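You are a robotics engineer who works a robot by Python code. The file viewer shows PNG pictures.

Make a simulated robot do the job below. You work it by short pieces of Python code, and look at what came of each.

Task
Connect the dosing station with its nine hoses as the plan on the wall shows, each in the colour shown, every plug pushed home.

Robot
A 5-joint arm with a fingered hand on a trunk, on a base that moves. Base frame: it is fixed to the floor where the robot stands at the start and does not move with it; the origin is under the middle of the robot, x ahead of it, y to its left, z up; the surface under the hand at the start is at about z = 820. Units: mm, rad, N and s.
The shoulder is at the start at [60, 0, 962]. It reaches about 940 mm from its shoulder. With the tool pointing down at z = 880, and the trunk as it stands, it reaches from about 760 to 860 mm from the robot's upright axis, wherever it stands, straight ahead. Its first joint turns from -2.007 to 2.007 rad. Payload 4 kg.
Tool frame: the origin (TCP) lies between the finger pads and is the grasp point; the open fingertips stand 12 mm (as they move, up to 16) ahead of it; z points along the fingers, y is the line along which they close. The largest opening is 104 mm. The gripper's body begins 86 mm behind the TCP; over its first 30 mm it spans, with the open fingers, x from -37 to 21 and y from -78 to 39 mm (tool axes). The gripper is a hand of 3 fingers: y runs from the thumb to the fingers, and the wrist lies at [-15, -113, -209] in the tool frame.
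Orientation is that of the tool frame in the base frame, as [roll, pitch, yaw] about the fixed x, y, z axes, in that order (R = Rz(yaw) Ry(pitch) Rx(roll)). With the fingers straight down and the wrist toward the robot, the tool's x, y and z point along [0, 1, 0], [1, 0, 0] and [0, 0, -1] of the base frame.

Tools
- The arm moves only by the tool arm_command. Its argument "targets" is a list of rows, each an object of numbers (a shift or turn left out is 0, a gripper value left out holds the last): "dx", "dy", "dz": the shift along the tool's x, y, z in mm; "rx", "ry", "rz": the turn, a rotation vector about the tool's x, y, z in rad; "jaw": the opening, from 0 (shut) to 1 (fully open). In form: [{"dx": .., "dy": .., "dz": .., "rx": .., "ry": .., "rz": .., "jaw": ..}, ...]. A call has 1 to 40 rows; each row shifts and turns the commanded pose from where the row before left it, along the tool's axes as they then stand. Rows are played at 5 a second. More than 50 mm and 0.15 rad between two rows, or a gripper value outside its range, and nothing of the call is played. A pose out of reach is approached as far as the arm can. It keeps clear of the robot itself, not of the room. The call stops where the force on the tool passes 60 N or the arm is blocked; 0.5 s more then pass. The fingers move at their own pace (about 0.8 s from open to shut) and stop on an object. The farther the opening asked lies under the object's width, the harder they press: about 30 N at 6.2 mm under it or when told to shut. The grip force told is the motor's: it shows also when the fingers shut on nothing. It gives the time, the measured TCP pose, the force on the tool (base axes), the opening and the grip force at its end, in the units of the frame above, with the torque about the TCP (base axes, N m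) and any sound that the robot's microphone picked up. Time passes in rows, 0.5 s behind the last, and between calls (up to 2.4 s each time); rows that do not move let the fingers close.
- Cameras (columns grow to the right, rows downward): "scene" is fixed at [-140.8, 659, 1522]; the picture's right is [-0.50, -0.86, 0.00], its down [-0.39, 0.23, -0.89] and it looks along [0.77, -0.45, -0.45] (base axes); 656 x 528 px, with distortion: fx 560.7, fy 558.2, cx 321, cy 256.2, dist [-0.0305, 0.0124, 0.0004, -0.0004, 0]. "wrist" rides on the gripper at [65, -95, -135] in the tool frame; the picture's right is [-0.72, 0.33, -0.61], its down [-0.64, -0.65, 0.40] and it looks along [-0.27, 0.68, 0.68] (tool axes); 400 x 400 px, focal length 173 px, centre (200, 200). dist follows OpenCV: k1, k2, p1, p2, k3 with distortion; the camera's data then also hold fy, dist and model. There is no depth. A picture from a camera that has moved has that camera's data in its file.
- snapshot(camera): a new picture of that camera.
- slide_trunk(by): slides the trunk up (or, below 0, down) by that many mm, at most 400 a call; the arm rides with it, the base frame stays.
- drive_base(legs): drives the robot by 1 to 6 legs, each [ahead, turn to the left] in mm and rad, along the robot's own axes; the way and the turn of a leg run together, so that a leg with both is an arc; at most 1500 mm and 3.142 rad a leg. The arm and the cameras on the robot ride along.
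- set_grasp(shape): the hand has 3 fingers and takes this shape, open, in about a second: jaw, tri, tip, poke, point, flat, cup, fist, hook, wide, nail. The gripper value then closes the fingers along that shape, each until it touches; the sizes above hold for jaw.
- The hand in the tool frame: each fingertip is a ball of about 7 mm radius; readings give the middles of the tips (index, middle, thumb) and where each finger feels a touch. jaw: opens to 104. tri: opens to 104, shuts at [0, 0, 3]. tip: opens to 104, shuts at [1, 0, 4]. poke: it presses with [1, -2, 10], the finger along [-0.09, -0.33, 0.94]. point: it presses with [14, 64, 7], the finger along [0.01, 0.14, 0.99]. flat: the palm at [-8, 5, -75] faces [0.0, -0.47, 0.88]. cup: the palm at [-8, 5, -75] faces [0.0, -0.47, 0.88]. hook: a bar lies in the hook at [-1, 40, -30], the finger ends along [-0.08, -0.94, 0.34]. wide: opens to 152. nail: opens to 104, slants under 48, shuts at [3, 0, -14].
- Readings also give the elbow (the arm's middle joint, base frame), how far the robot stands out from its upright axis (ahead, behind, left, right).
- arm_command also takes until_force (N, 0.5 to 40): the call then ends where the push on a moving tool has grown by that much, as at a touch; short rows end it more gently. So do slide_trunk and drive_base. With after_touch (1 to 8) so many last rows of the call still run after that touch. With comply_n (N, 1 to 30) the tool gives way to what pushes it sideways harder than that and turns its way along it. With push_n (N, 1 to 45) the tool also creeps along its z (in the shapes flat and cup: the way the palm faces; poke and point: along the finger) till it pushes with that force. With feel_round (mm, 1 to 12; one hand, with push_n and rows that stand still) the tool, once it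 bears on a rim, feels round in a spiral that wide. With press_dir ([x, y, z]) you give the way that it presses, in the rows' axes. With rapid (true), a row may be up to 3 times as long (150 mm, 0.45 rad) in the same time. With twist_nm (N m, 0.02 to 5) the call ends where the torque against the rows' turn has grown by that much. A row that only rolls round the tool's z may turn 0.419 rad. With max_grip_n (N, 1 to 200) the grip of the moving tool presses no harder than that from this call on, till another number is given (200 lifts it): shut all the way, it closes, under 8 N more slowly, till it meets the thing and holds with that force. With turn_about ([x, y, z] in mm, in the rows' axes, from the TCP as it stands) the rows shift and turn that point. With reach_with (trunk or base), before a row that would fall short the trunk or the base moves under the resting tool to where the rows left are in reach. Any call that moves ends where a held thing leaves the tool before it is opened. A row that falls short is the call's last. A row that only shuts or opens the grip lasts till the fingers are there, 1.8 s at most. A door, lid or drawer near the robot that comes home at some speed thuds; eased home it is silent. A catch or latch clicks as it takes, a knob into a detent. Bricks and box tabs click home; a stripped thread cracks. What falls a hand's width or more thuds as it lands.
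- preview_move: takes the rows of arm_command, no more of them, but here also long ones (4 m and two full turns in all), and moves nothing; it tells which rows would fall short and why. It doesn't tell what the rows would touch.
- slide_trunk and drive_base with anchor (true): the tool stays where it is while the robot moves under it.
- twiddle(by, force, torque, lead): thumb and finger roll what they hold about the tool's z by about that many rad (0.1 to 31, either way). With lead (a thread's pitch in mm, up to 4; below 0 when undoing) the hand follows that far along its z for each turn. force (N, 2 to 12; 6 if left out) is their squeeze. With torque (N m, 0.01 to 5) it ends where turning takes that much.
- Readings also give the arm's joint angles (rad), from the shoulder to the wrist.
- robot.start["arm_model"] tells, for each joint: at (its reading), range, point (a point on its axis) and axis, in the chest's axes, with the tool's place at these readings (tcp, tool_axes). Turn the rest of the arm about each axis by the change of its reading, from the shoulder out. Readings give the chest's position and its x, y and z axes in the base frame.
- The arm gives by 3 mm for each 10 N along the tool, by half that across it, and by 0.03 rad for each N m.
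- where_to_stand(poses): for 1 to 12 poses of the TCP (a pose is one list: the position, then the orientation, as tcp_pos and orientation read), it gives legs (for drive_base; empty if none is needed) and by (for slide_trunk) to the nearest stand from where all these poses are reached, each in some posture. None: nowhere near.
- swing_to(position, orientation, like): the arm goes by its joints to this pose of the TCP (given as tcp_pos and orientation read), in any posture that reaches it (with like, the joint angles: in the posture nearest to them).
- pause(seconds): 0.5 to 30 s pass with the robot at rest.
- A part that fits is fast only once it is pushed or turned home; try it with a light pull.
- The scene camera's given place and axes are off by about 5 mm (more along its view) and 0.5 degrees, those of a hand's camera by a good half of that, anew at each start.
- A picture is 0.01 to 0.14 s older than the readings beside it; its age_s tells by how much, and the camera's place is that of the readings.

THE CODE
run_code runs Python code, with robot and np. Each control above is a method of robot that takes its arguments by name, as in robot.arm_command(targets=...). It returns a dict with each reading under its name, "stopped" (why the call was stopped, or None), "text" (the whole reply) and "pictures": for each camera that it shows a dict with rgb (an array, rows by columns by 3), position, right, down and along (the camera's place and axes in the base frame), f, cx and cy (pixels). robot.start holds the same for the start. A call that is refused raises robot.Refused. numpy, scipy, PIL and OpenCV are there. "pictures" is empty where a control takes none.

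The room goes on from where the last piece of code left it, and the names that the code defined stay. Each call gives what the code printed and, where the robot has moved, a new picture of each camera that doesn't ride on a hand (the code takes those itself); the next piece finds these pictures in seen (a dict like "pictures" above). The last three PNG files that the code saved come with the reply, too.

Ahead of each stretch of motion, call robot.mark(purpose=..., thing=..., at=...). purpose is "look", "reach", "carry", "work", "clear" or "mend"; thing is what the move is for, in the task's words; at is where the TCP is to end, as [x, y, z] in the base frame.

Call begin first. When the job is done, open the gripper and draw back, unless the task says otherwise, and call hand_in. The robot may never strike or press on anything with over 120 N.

Request:
begin()

```text
The code runs in /workdir/runs/start0.
t: 0.0
tcp_pos: [683.6, 2.4, 1203.5]
orientation: [-3.141, 0.01, 1.565]
force: [-0.3, -0.1, -0.5]
wrist_torque: [0.03, 0.03, 0.03]
width: 103.6
gripper_force: 0.1
shape: jaw
fingertips: [[7.3, 58.1, 3.6], [-11.4, 58.8, 4.1], [0.1, -58.8, 2.4]]
joint angles: [0.019, 0.508, 0.0, 0.665, 0.0, 1.323, -0.016]
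elbow: [259.4, -1.8, 1242.1]
trunk travel left (down, up): [-475.0, 515.0]
robot x, y, heading: [0.2, 3.6, -0.001]
stands out: [760.0, 286.0, 326.0, 326.0]
chest position: [0.3, -1.1, 962.3]
chest axes: [[1.0, 0.0, 0.0], [0.0, 1.0, -0.0001], [0.0, 0.0001, 1.0]]
at 0 s; pictures: scene
```

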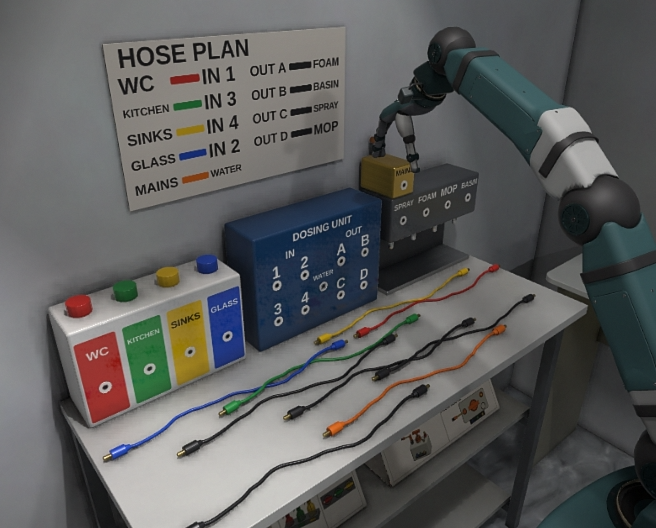

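```python
import json, cv2
from PIL import Image
s=robot.start
for k,v in s.items():
    if k!='pictures': print(k, v)
for k,v in s['pictures'].items():
    print(k,{a:b for a,b in v.items() if a!='rgb'})
sc=s['pictures']['scene']
Image.fromarray(sc['rgb']).resize((656*3,528*3),Image.LANCZOS).save('s0.png')
w=robot.snapshot(camera='wrist')
print(w.keys())
print({a:b for a,b in w['pictures']['wrist'].items() if a!='rgb'})
Image.fromarray(w['pictures']['wrist']['rgb']).resize((1000,1000),Image.LANCZOS).save('w0.png')
```

```text
stopped None
text t: 0.0
tcp_pos: [683.6, 2.4, 1203.5]
orientation: [-3.141, 0.01, 1.565]
force: [-0.3, -0.1, -0.5]
wrist_torque: [0.03, 0.03, 0.03]
width: 103.6
gripper_force: 0.1
shape: jaw
fingertips: [[7.3, 58.1, 3.6], [-11.4, 58.8, 4.1], [0.1, -58.8, 2.4]]
joint angles: [0.019, 0.508, 0.0, 0.665, 0.0, 1.323, -0.016]
elbow: [259.4, -1.8, 1242.1]
trunk travel left (down, up): [-475.0, 515.0]
robot x, y, heading: [0.2, 3.6, -0.001]
stands out: [760.0, 286.0, 326.0, 326.0]
chest position: [0.3, -1.1, 962.3]
chest axes: [[1.0, 0.0, 0.0], [0.0, 1.0, -0.0001], [0.0, 0.0001, 1.0]]
t 0.0
tcp_pos [683.6, 2.4, 1203.5]
orientation [-3.141, 0.01, 1.565]
force [-0.3, -0.1, -0.5]
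wrist_torque [0.03, 0.03, 0.03]
width 103.6
gripper_force 0.1
shape jaw
fingertips [[7.3, 58.1, 3.6], [-11.4, 58.8, 4.1], [0.1, -58.8, 2.4]]
joint angles [0.019, 0.508, 0.0, 0.665, 0.0, 1.323, -0.016]
elbow [259.4, -1.8, 1242.1]
trunk travel left (down, up) [-475.0, 515.0]
robot x, y, heading [0.2, 3.6, -0.001]
stands out [760.0, 286.0, 326.0, 326.0]
chest position [0.3, -1.1, 962.3]
chest axes [[1.0, 0.0, 0.0], [0.0, 1.0, -0.0001], [0.0, 0.0001, 1.0]]
arm_model {'at': [0.01972, 0.50772, 0.0, 0.66532, 0.0, 1.32279, -0.01606], 'range': [[-1.95477, 1.95477], [-0.31416, 2.70526], [0.0, 0.0], [0.03491, 2.56563], [0.0, 0.0], [-2.00713, 2.00713], [-3.00197, 3.00197]], 'point': [[60.0, -0.1, -99.9], [60.0, -0.1, 0.1], [109.4, -1.1, 89.0], [257.6, -4.0, 278.5], [347.7, -5.8, 356.9], [570.0, -10.2, 450.3], [612.1, -11.0, 394.4]], 'axis': [[0.0, 0.0001, -1.0], [0.0198, 0.9998, 0.0001], [0.0, 0.0, 0.0], [0.0198, 0.9998, 0.0001], [0.0, 0.0, 0.0], [0.0198, 0.9998, 0.0001], [0.6017, -0.0118, -0.7986]], 'slides': [False, False, False, False, False, False, False], 'tcp': [683.5, 2.1, 240.9], 'tool_axes': [[0.0069, 0.9999, -0.0096], [1.0, -0.0069, -0.0001], [-0.0001, -0.0096, -1.0]]}
scene {'position': array([-140.8,  659. , 1522. ]), 'right': array([-0.5049, -0.8632,  0.    ]), 'down': array([-0.3853,  0.2254, -0.8949]), 'along': array([ 0.7724, -0.4518, -0.4463]), 'f': 560.7, 'cx': 321.0, 'cy': 256.2, 'fy': 558.2, 'dist': array([-0.0305,  0.0124,  0.0004, -0.0004,  0.    ]), 'model': 'radial', 'age_s': 0.031}
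wrist {'position': array([ 588.8,   68.4, 1336.3]), 'right': array([ 0.3202, -0.7156,  0.6209]), 'down': array([-0.6561, -0.6402, -0.3994]), 'along': array([ 0.6834, -0.2795, -0.6745]), 'f': 173.0, 'cx': 200.0, 'cy': 200.0, 'age_s': 0.033}
dict_keys(['stopped', 'text', 'taken', 'pictures'])
{'position': array([ 588.8,   68.4, 1336.3]), 'right': array([ 0.3202, -0.7156,  0.6209]), 'down': array([-0.6561, -0.6402, -0.3994]), 'along': array([ 0.6834, -0.2795, -0.6745]), 'f': 173.0, 'cx': 200.0, 'cy': 200.0, 'age_s': 0.033}
at 0 s; pictures: s0.png, w0.png
```

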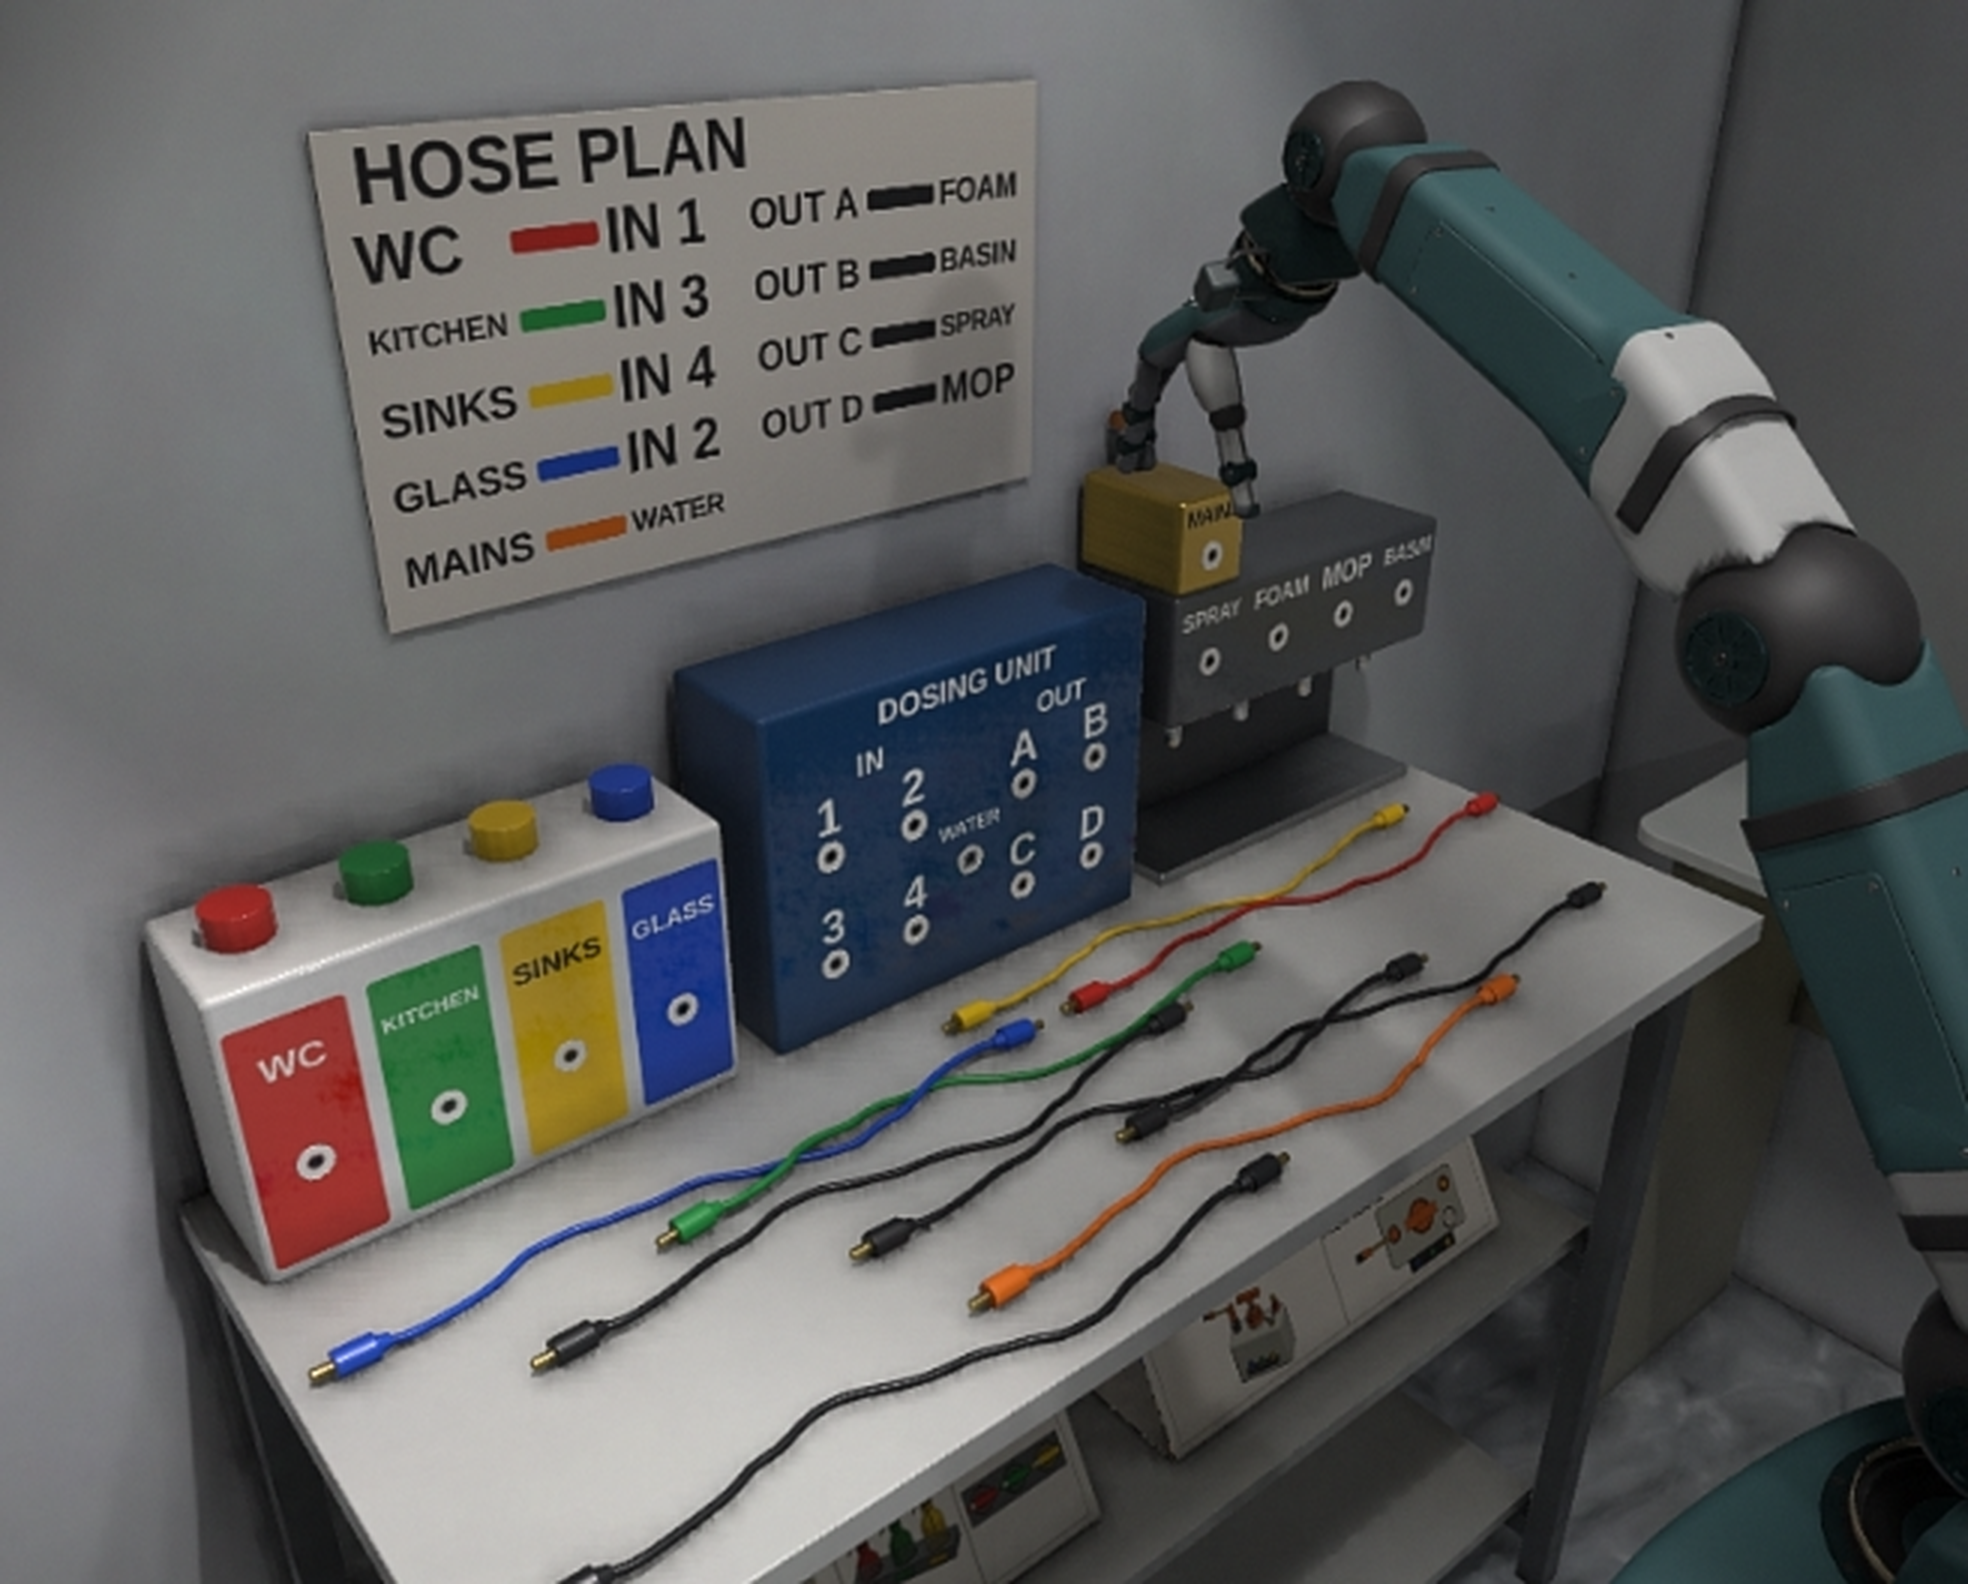

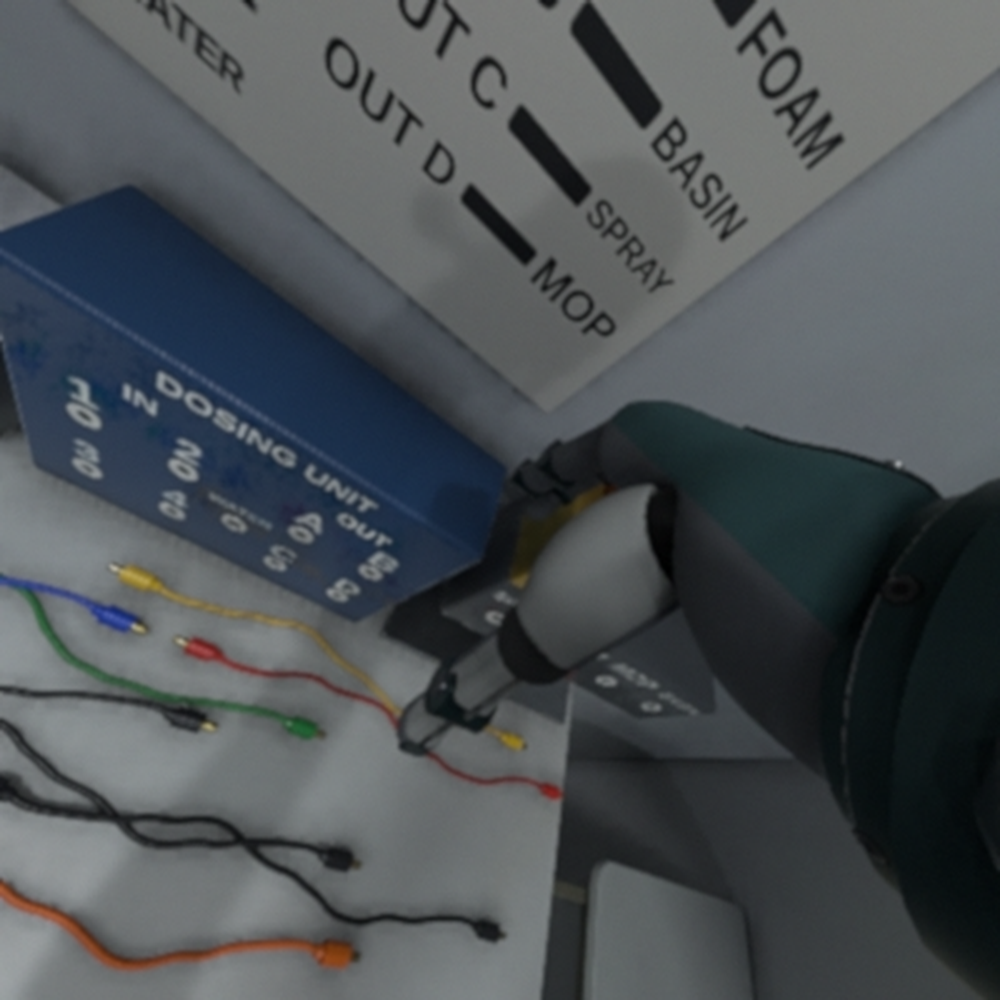

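```python
import time
from scipy.spatial.transform import Rotation as Rot
from scipy.optimize import least_squares
np.set_printoptions(precision=2,suppress=True,linewidth=160)
def snap(cam,n=4):
    ps=[robot.snapshot(camera=cam)['pictures'][cam] for _ in range(n)]
    p=dict(ps[-1]); p['rgb']=np.mean([q['rgb'].astype(np.float32) for q in ps],0)
    p['noise']=float(np.std(ps[0]['rgb'].astype(float)-ps[-1]['rgb']))
    return p
t0=time.time()
S0=snap('scene',8); W0=snap('wrist',8)
print(time.time()-t0,S0['noise'],W0['noise'])
def crop(p,x0,y0,x1,y1,k,name,gain=1.0,gamma=1.0,grid=10,pts=None):
    im=np.clip(p['rgb']*gain,0,255)/255.
    im=(im**gamma*255).astype(np.float32)
    M=np.array([[k,0,-k*x0],[0,k,-k*y0]],float)
    o=cv2.warpAffine(im,M,(int((x1-x0)*k),int((y1-y0)*k)),flags=cv2.INTER_CUBIC)
    o=np.ascontiguousarray(np.clip(o,0,255).astype(np.uint8))
    if grid:
        for x in range(int(np.ceil(x0/grid))*grid,int(x1),grid):
            X=int((x-x0)*k); cv2.line(o,(X,0),(X,8),(255,255,0),1); cv2.putText(o,str(x),(X+2,20),0,0.4,(255,255,0),1)
        for y in range(int(np.ceil(y0/grid))*grid,int(y1),grid):
            Y=int((y-y0)*k); cv2.line(o,(0,Y),(8,Y),(255,255,0),1); cv2.putText(o,str(y),(10,Y+4),0,0.4,(255,255,0),1)
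    if pts is not None:
        for q in pts: cv2.circle(o,(int(round((q[0]-x0)*k)),int(round((q[1]-y0)*k))),2,(255,0,255),-1)
    if name: Image.fromarray(o).save(name)
    return o
crop(S0,90,370,310,528,7,'a.png',gamma=0.8)
crop(S0,300,250,550,445,6,'b.png',gamma=0.8)
crop(S0,350,20,480,200,8,'c.png',gamma=0.6)
```

```text
9.184182405471802 1.1446631918892125 1.9452109853432353
at 0 s; pictures: a.png, b.png, c.png
```

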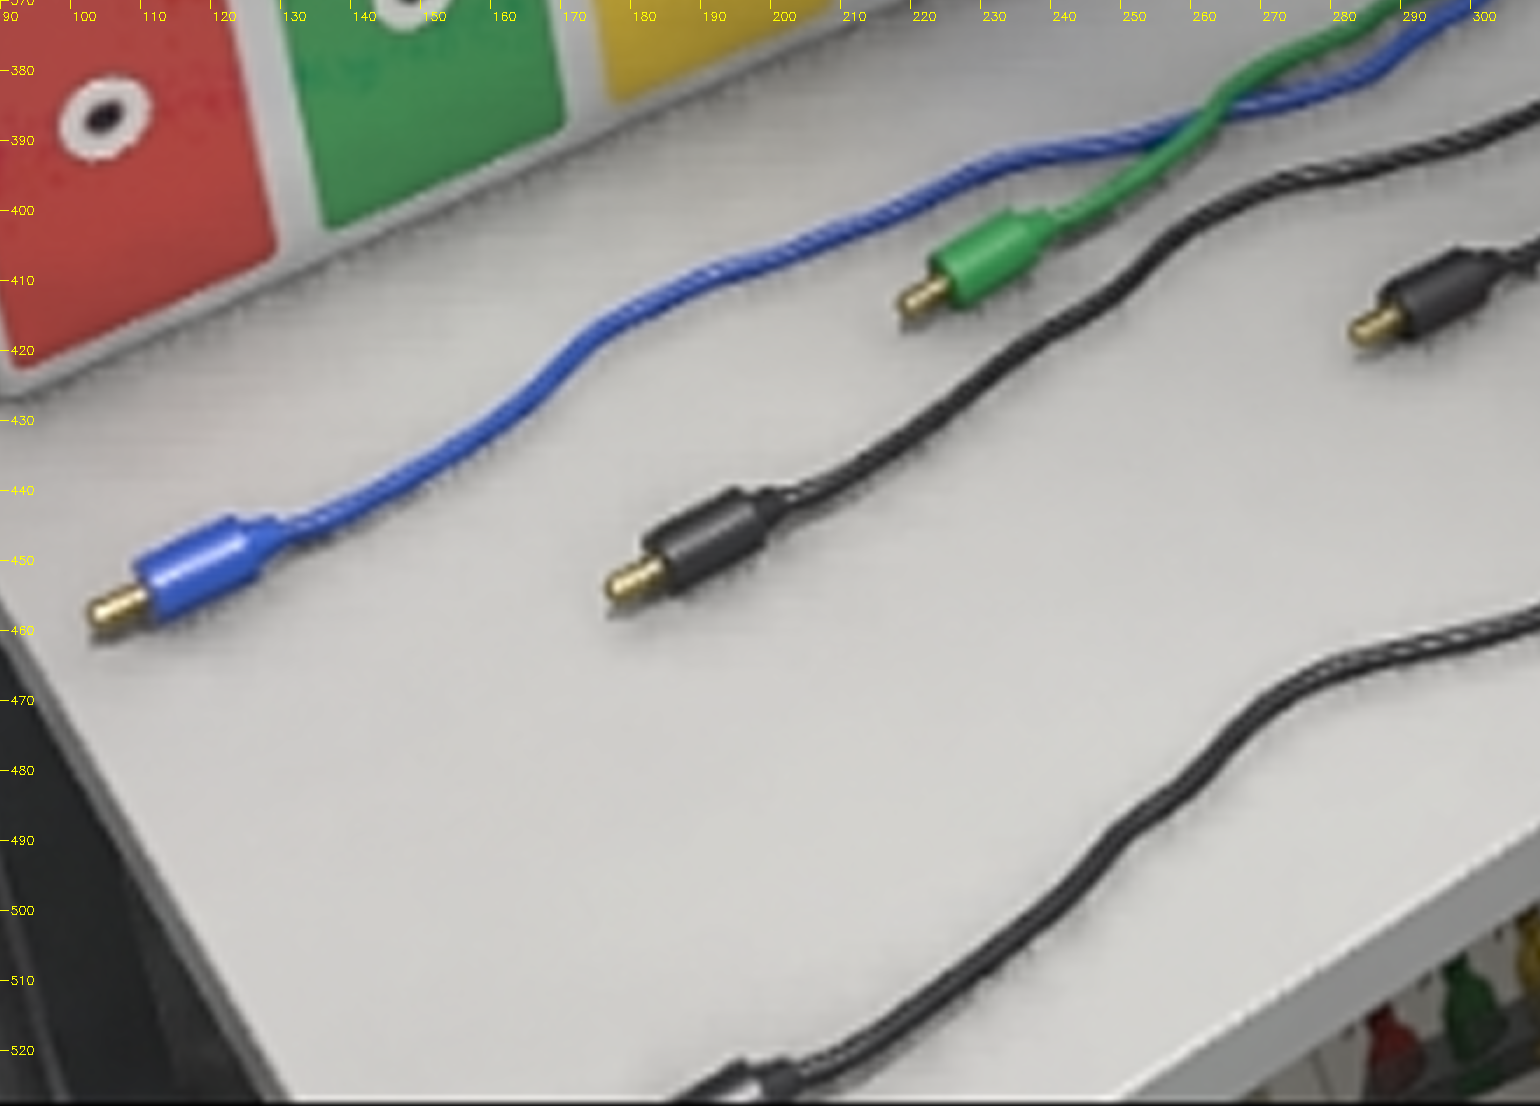

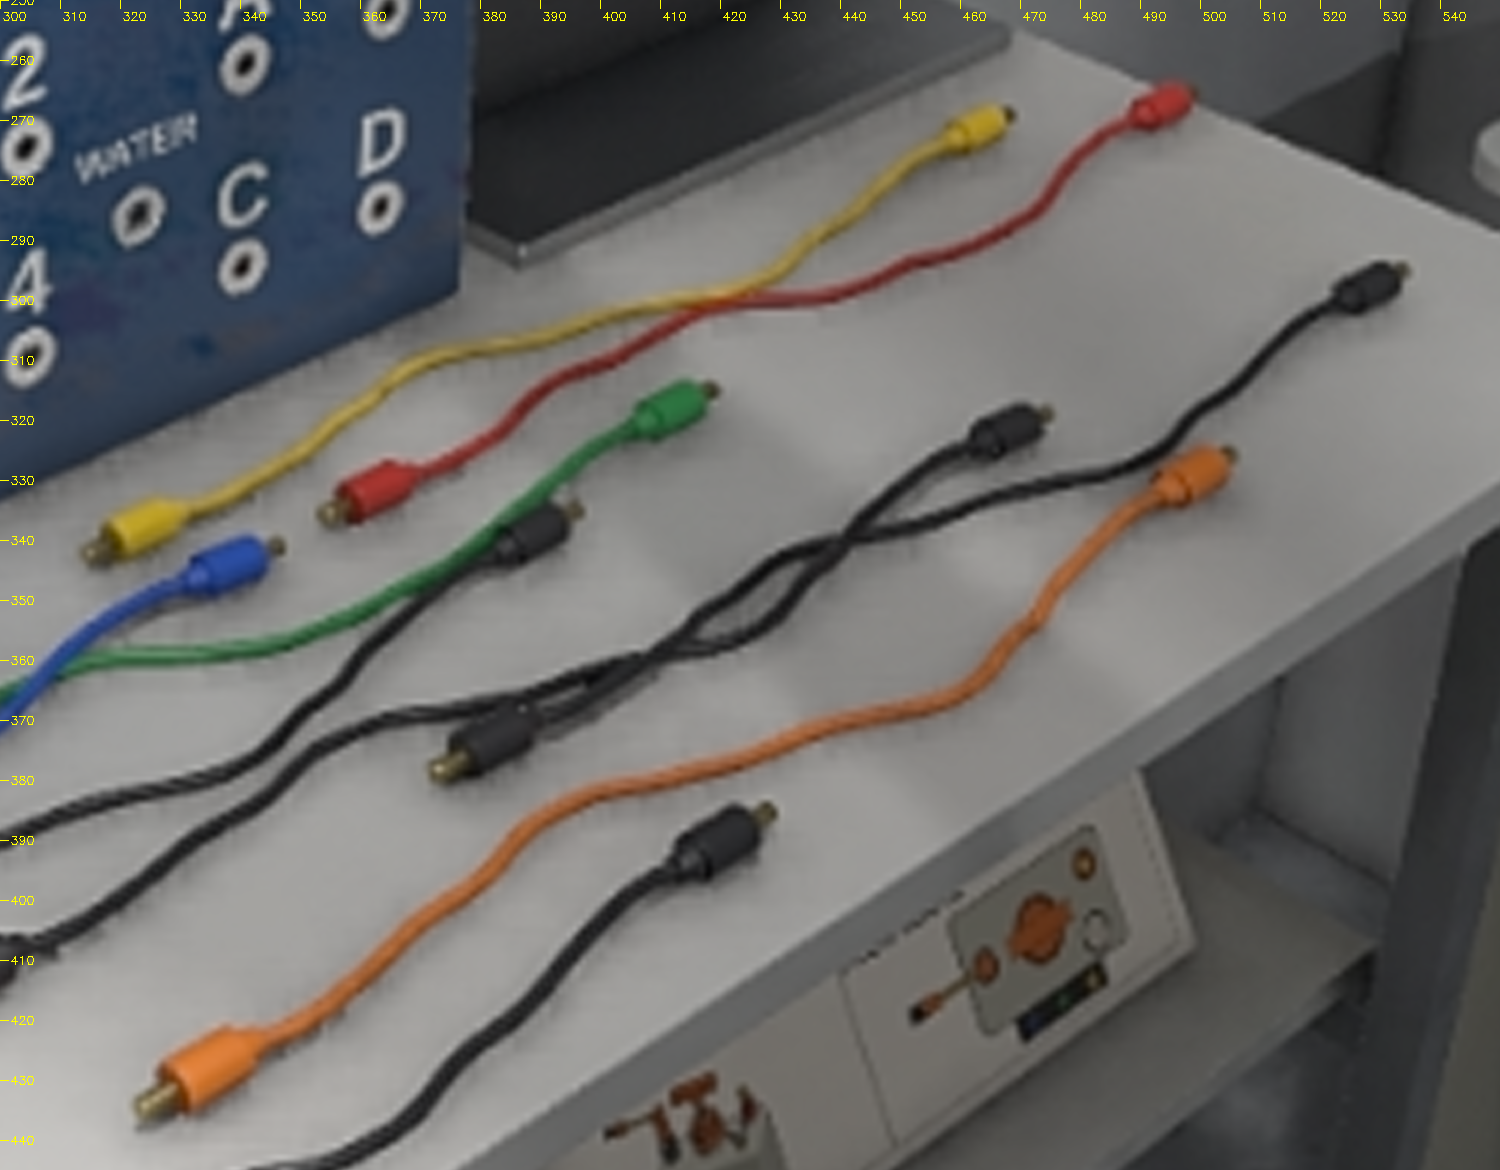

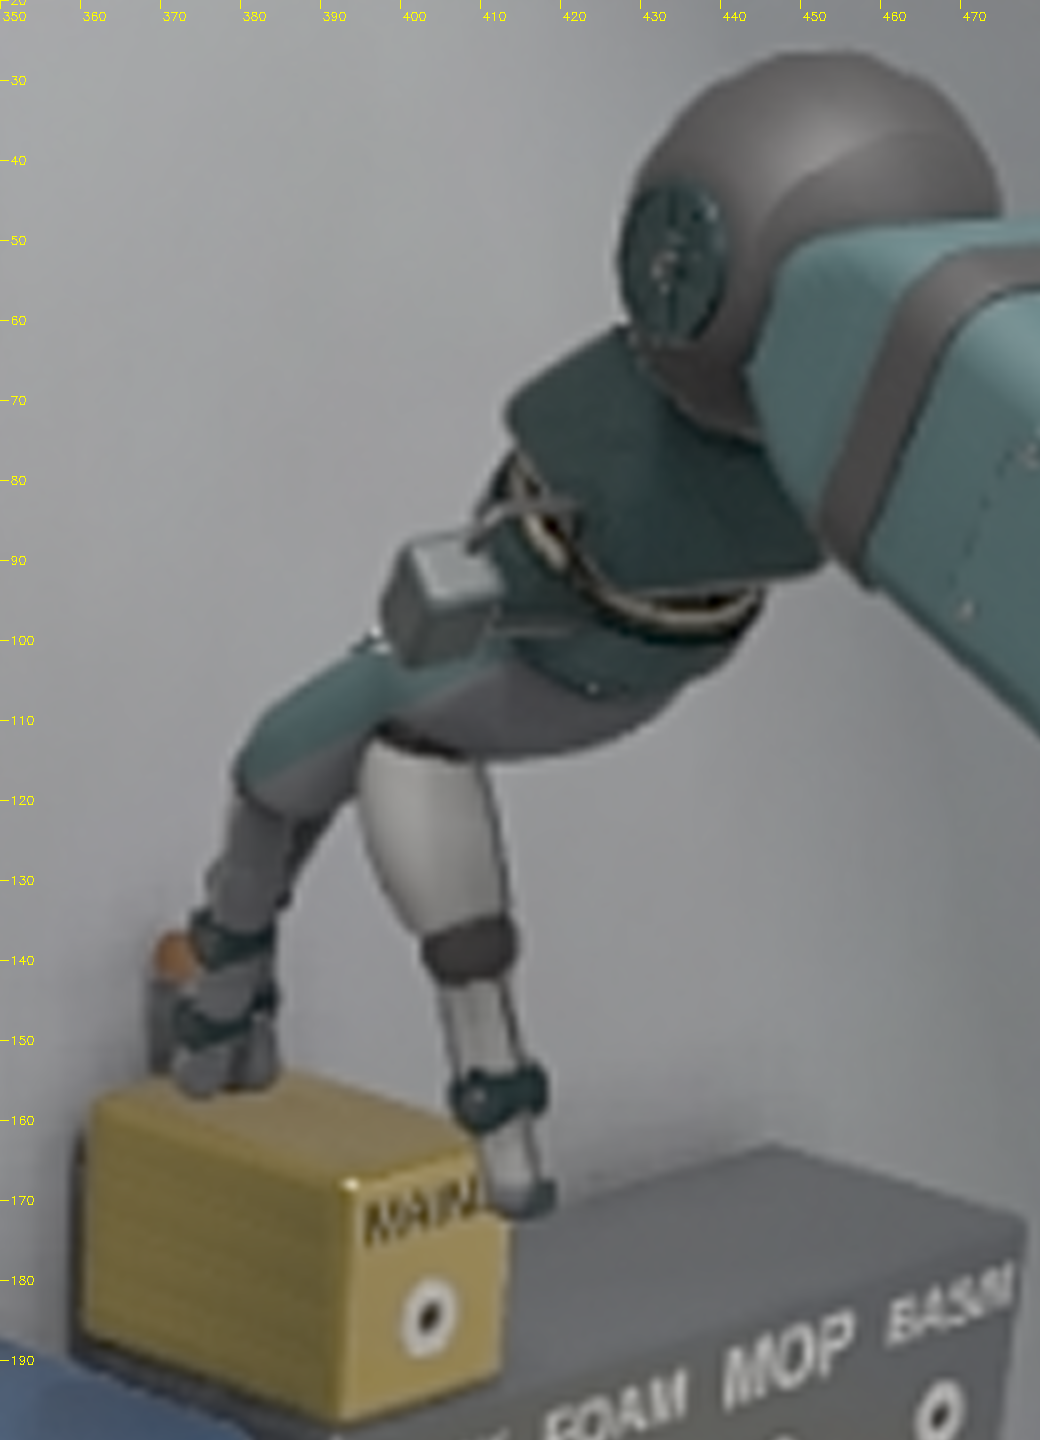

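```python
def camR(p):
    R=np.array([p['right'],p['down'],p['along']],float).T
    u,s_,vt=np.linalg.svd(R); return u@vt
def Kd(p):
    K=np.array([[p['f'],0,p['cx']],[0,p.get('fy',p['f']),p['cy']],[0,0,1.]])
    return K,np.array(p.get('dist',np.zeros(5)),float)
def proj(p,X):
    X=np.atleast_2d(np.array(X,float)); c=(X-p['position'])@camR(p)
    K,d=Kd(p); x=c[:,0]/c[:,2]; y=c[:,1]/c[:,2]; r2=x*x+y*y
    k=1+d[0]*r2+d[1]*r2*r2+d[4]*r2**3
    xd=x*k+2*d[2]*x*y+d[3]*(r2+2*x*x); yd=y*k+d[2]*(r2+2*y*y)+2*d[3]*x*y
    return np.stack([K[0,0]*xd+K[0,2],K[1,1]*yd+K[1,2]],1)
def ray(p,uv):
    K,d=Kd(p); n=cv2.undistortPoints(np.array(uv,float).reshape(1,1,2),K,d).ravel()
    v=camR(p)@np.array([n[0],n[1],1.]); return v/np.linalg.norm(v)
def onplane(p,uv,ax,val):
    v=ray(p,uv); o=np.array(p['position'],float); return o+v*(val-o[ax])/v[ax]
def tri(obs):
    A=np.zeros((3,3));b=np.zeros(3)
    for p,uv in obs:
        v=ray(p,uv);M=np.eye(3)-np.outer(v,v);A+=M;b+=M@p['position']
    X=np.linalg.solve(A,b); return X,[float(np.round(np.linalg.norm(proj(p,X)[0]-uv),2)) for p,uv in obs]
def hole(p,uv,r=3):
    # centre of dark hole within bright ring
    g=p['rgb'].min(2); k=8; x0,y0=uv[0]-r*2,uv[1]-r*2
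    M=np.array([[k,0,-k*x0],[0,k,-k*y0]],float)
    o=cv2.warpAffine(g.astype(np.float32),M,(int(4*r*k),int(4*r*k)),flags=cv2.INTER_CUBIC)
    c=int(2*r*k); h=int(r*k*0.6)
    sub=o[c-h:c+h,c-h:c+h]; iy,ix=np.unravel_index(np.argmin(sub),sub.shape); iy+=c-h; ix+=c-h
    lo=o[iy,ix]; hi=np.percentile(o,92); th=lo+0.5*(hi-lo)
    n,lab=cv2.connectedComponents((o<th).astype(np.uint8)); m=lab==lab[iy,ix]
    w=(th-o)*m; yy,xx=np.mgrid[:o.shape[0],:o.shape[1]]
    return np.array([x0+(w*xx).sum()/w.sum()/k,y0+(w*yy).sum()/w.sum()/k]),m.sum()/k/k
g3={'WC':(315,1161),'KITCHEN':(449,1106),'SINKS':(570,1055),'GLASS':(682,1008),'1':(831,857),'2':(914,824),'3':(835,963),'4':(916,929),'WATER':(970,858),'A':(1023,782),'B':(1094,756),'C':(1022,884),'D':(1091,856),'MAINS':(1212,555),'SPRAY':(1210,660),'FOAM':(1278,636),'MOP':(1343,613),'BASIN':(1403,592)}
suv={}
for k,v in g3.items():
    suv[k],a=hole(S0,(v[0]/3-1/3,v[1]/3-1/3)); print(k,suv[k],a)
gw={'1':(85,415),'2':(183,470),'3':(88,468),'4':(173,510),'WATER':(234,523),'A':(302,535),'B':(372,573),'C':(276,564),'D':(339,595),'MOP':(607,681),'BASIN':(652,706)}
wuv={}
for k,v in gw.items():
    wuv[k],a=hole(W0,(v[0]/2.5-.3,v[1]/2.5-.3),2); print(k,wuv[k],a,tri([(S0,suv[k]),(W0,wuv[k])]))
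c3={'tab_FR':(1761,918),'tab_L_back':(183,1211),'tab_L':(397,1582),'tab_F':(742,1582),'tabR':(1410,768),'can_BL':(274,1282),'can_BR':(736,1076),'dos_BL':(780,1053),'dos_BR':(1130,897),'tray_L':(1161,882),'tray_R':(1406,773)}
for k,v in c3.items(): print(k,onplane(S0,(v[0]/3-1/3,v[1]/3-1/3),2,820))
```

```text
WC [104.87 386.75] 17.421875
KITCHEN [149.2  368.22] 15.046875
SINKS [189.75 351.44] 11.84375
GLASS [227.2  335.85] 11.546875
1 [276.57 285.07] 11.0625
2 [304.26 274.52] 9.8125
3 [278.09 320.82] 10.0625
4 [304.93 309.45] 9.421875
WATER [323.02 285.67] 11.40625
A [340.9  260.64] 8.171875
B [364.46 251.68] 7.734375
C [340.32 294.39] 6.875
D [363.34 284.46] 6.3125
MAINS [403.63 184.64] 6.140625
SPRAY [402.86 219.92] 6.78125
FOAM [425.74 211.86] 5.953125
MOP [447.34 204.14] 5.109375
BASIN [467.4  197.01] 4.171875
1 [ 33.21 165.87] 8.75 (array([748.58, 238.31, 965.57]), [1.98, 2.23])
2 [ 72.81 187.48] 7.6875 (array([758.07, 169.54, 966.91]), [1.87, 2.01])
3 [ 33.06 189.49] 21.90625 (array([744.67, 237.52, 880.98]), [3.09, 3.03])
4 [ 67.97 204.74] 41.625 (array([757.04, 169.23, 882.08]), [1.99, 1.88])
WATER [ 91.75 211.45] 23.953125 (array([759.64, 120.56, 924.88]), [2.93, 2.87])
A [119.84 213.44] 5.59375 (array([770.55,  71.9 , 969.43]), [1.73, 1.75])
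B [147.53 228.62] 4.921875 (array([778.9 ,   4.73, 971.61]), [1.55, 1.53])
C [109.85 226.24] 47.0 (array([770.68,  70.35, 883.7 ]), [2.19, 1.98])
D [135.56 239.49] 40.984375 (array([780.24,   0.61, 885.18]), [2.48, 2.19])
MOP [242.4  272.25] 54.265625 (array([ 808.27, -254.96, 1026.51]), [0.45, 0.45])
BASIN [260.45 282.2 ] 49.6875 (array([ 820.11, -330.74, 1026.58]), [0.07, 0.07])
tab_FR [ 522.59 -466.63  820.  ]
tab_L_back [789.55 670.88 820.  ]
tab_L [459.13 620.72 820.  ]
tab_F [376.92 478.41 820.  ]
tabR [ 865.59 -414.9   820.  ]
can_BL [697.68 633.65 820.  ]
can_BR [745.37 321.5  820.  ]
dos_BL [754.37 284.31 820.  ]
dos_BR [805.19 -50.42 820.  ]
tray_L [812.03 -86.52 820.  ]
tray_R [ 859.66 -404.19  820.  ]
at 0 s; pictures: none, as the robot has not moved
```

```python
TA=np.radians(8.8)
RT=Rot.from_euler('z',TA).as_matrix()   # table -> base
def T2B(X): return np.array(X,float)@RT.T
def B2T(X): return np.array(X,float)@RT
def rect(p,ax,val,a0,a1,b0,b1,k,name,gamma=0.8,grid=50):
    # ax=2: top view, rows=u decreasing, cols=v decreasing ; ax=0: panel view rows=z decreasing, cols=v decreasing
    vs=np.arange(a1,a0,-1/k); rs=np.arange(b1,b0,-1/k)
    V,Rr=np.meshgrid(vs,rs)
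    P=np.stack([Rr,V,np.full_like(V,val)],-1) if ax==2 else np.stack([np.full_like(V,val),V,Rr],-1)
    uv=proj(p,T2B(P.reshape(-1,3))).reshape(V.shape+(2,)).astype(np.float32)
    o=cv2.remap(((np.clip(p['rgb'],0,255)/255.)**gamma*255).astype(np.float32),uv[...,0],uv[...,1],cv2.INTER_CUBIC)
    o=np.ascontiguousarray(np.clip(o,0,255).astype(np.uint8))
    if grid:
        for v in np.arange(np.ceil(a0/grid)*grid,a1,grid):
            X=int((a1-v)*k); cv2.line(o,(X,0),(X,10),(255,0,255),1); cv2.putText(o,str(int(v)),(X+2,22),0,0.45,(255,0,255),1)
            for r in np.arange(np.ceil(b0/grid)*grid,b1,grid): cv2.circle(o,(X,int((b1-r)*k)),1,(255,0,255),-1)
        for r in np.arange(np.ceil(b0/grid)*grid,b1,grid):
            Y=int((b1-r)*k); cv2.line(o,(0,Y),(10,Y),(255,0,255),1); cv2.putText(o,str(int(r)),(12,Y+4),0,0.45,(255,0,255),1)
    if name: Image.fromarray(o).save(name)
    return o
rect(S0,2,826,-600,600,420,860,1.6,'a.png')
rect(S0,0,787,-600,600,800,1200,1.6,'b.png')
rect(S0,2,829,250,540,540,720,6,'c.png',grid=10)
```

```text
at 0 s; pictures: a.png, b.png, c.png
```

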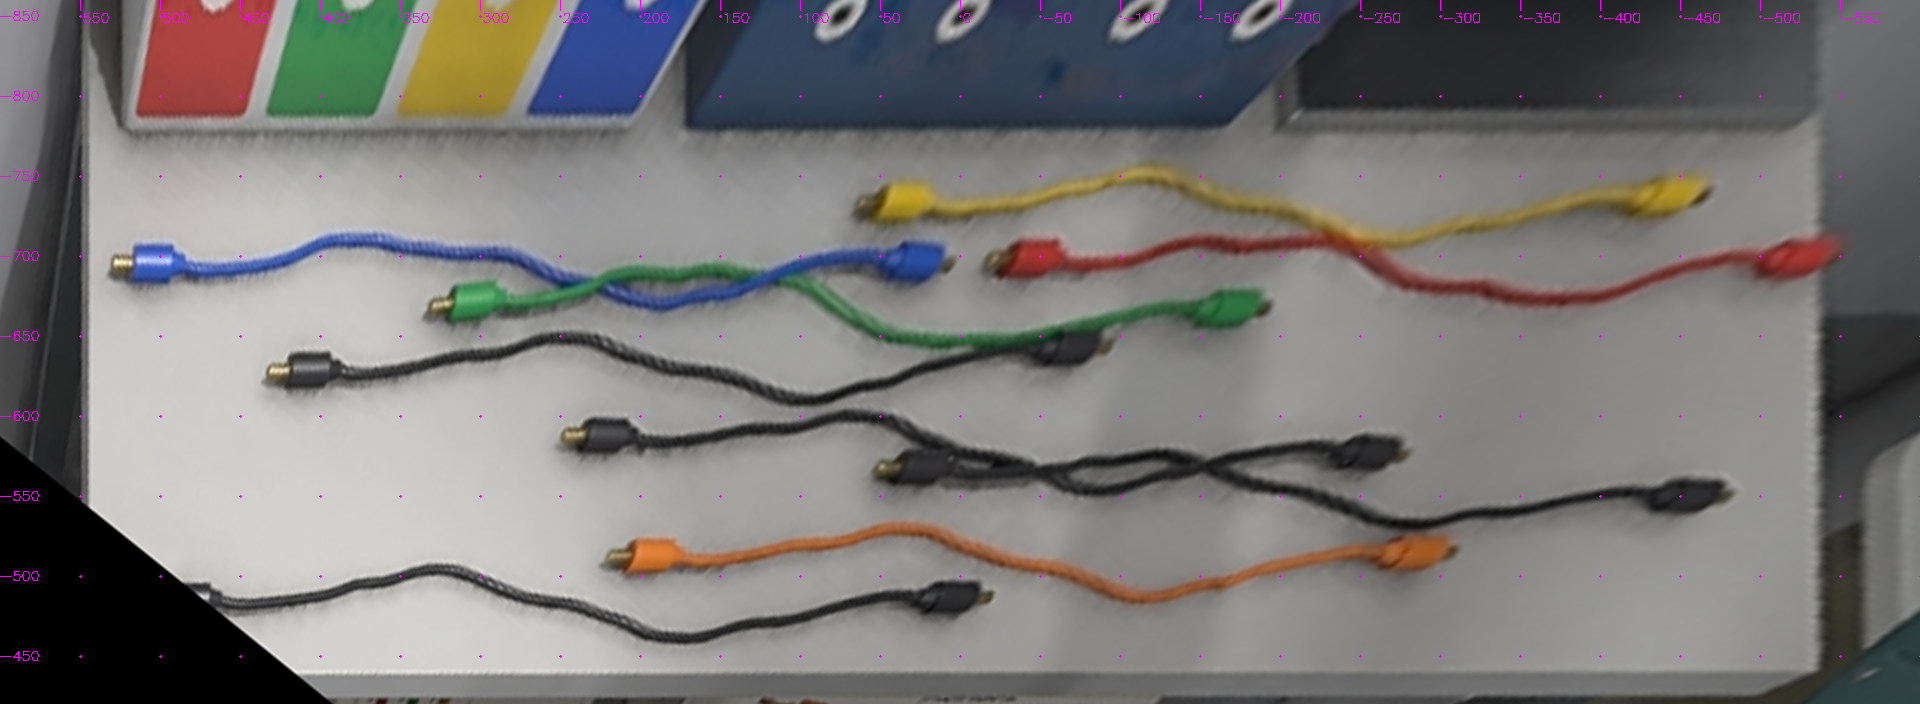

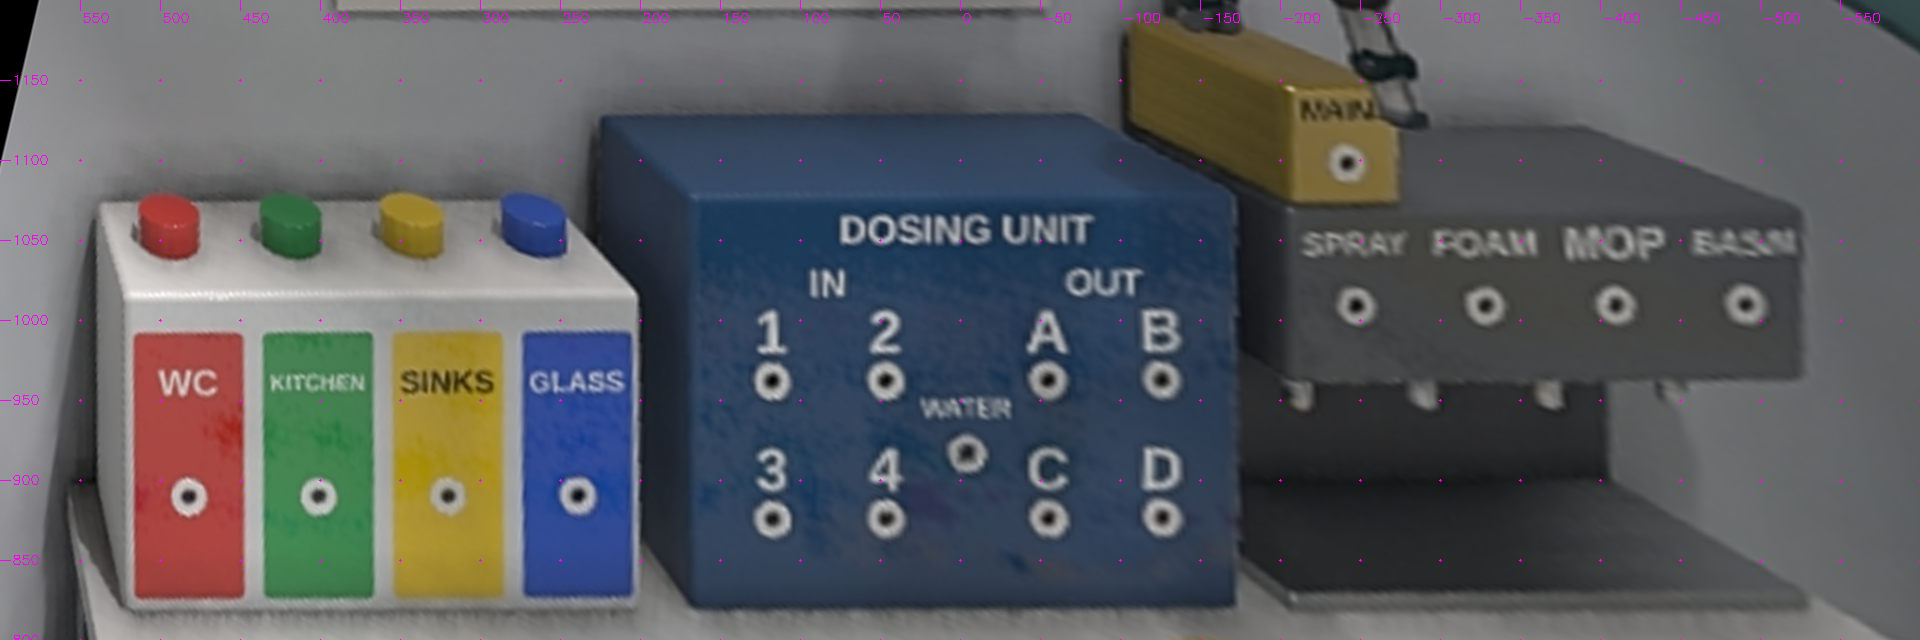

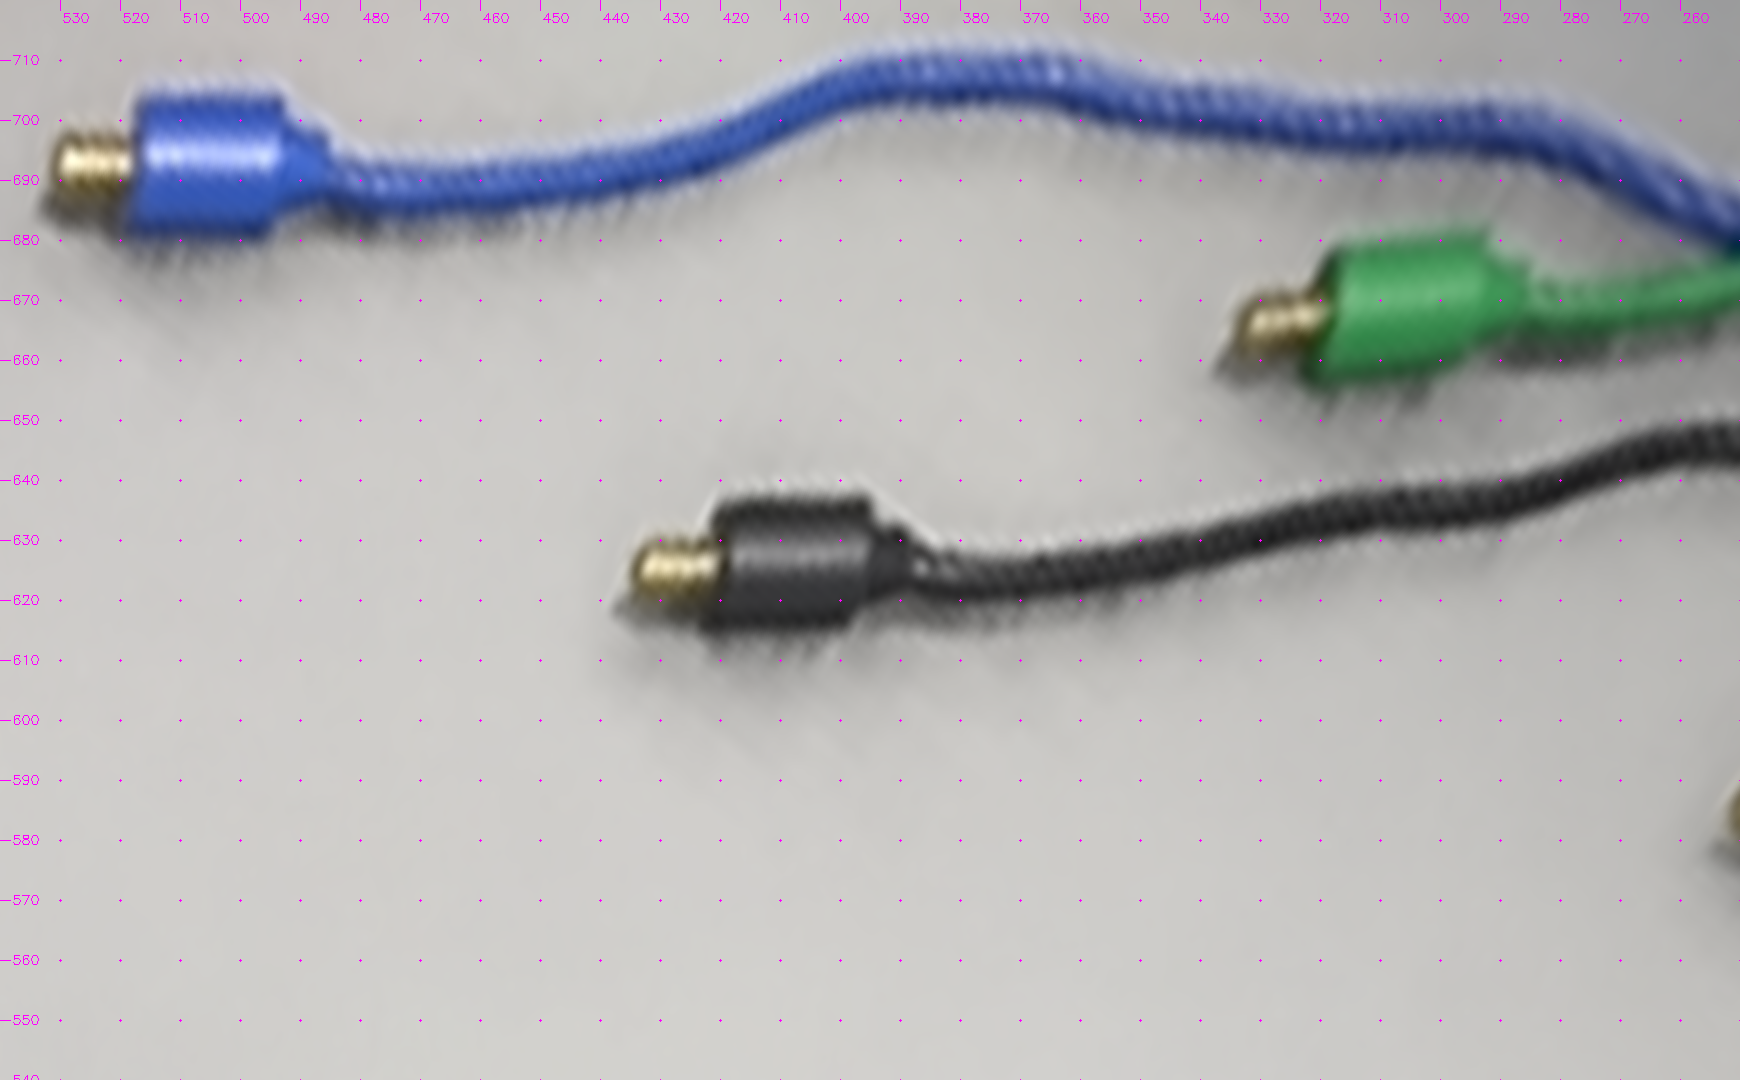

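```python
a=crop(S0,245,345,335,400,10,None,gamma=0.8); b=crop(S0,370,330,460,385,10,None,gamma=0.5)
Image.fromarray(np.vstack([a,b])).save('a.png')
crop(W0,0,200,240,400,6,'b.png',gamma=0.7)
crop(S0,430,230,656,528,4,'c.png',gamma=0.6)
f3=lambda v:(v[0]/3-1/3,v[1]/3-1/3)
print('leg foot',B2T(onplane(S0,f3((1535,1580)),2,0)))
print('leg top',B2T(onplane(S0,f3((1675,1000)),2,790)))
for u in (440,460,480): 
    # shelf corner assuming u
    p=dict(S0); o=B2T(S0['position']); 
    for nm,px in (('shelf',(1590,1228)),('shelf2',(1530,1495)),('foot',(1535,1580)),('legtop',(1668,1000))):
        d=B2T(ray(S0,f3(px))); print(u,nm,o+d*(u-o[0])/d[0])
o=B2T(S0['position'])
for nm,px in (('corner',(1720,150)),('corner',(1690,320))):
    d=B2T(ray(S0,f3(px))); print(nm,o+d*(890-o[0])/d[0])
print(tri([(S0,f3((1640,830))),(W0,(600/2.5,862/2.5))]), B2T(tri([(S0,f3((1640,830))),(W0,(600/2.5,862/2.5))])[0]))
for z in (200,300,400): print(z,[np.linalg.norm(onplane(S0,f3(px),2,z)[:2]).round() for px in ((1612,1580),(1700,1490),(1800,1430),(1900,1400))])
```

```text
leg foot [ 493.91 -521.39    0.  ]
leg top [ 446.99 -425.77  790.  ]
440 shelf [ 440.   -353.2   608.07]
440 shelf2 [ 440.   -352.42  304.73]
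440 foot [ 440.   -400.44  154.15]
440 legtop [ 440.   -398.22  805.63]
460 shelf [ 460.   -396.1   569.86]
460 shelf2 [ 460.   -395.28  253.83]
460 foot [ 460.   -445.32   96.96]
460 legtop [ 460.   -443.    775.67]
480 shelf [ 480.   -439.    531.65]
480 shelf2 [ 480.   -438.15  202.94]
480 foot [ 480.   -490.19   39.77]
480 legtop [ 480.   -487.78  745.72]
corner [  890.   -1093.67  1328.66]
corner [  890.   -1096.35  1152.9 ]
(array([ 723.16, -571.89,  775.14]), [1.12, 0.97]) [ 627.16 -675.79  775.14]
200 [np.float64(565.0), np.float64(686.0), np.float64(798.0), np.float64(885.0)]
300 [np.float64(483.0), np.float64(591.0), np.float64(691.0), np.float64(770.0)]
400 [np.float64(405.0), np.float64(497.0), np.float64(585.0), np.float64(655.0)]
at 0 s; pictures: a.png, b.png, c.png
```

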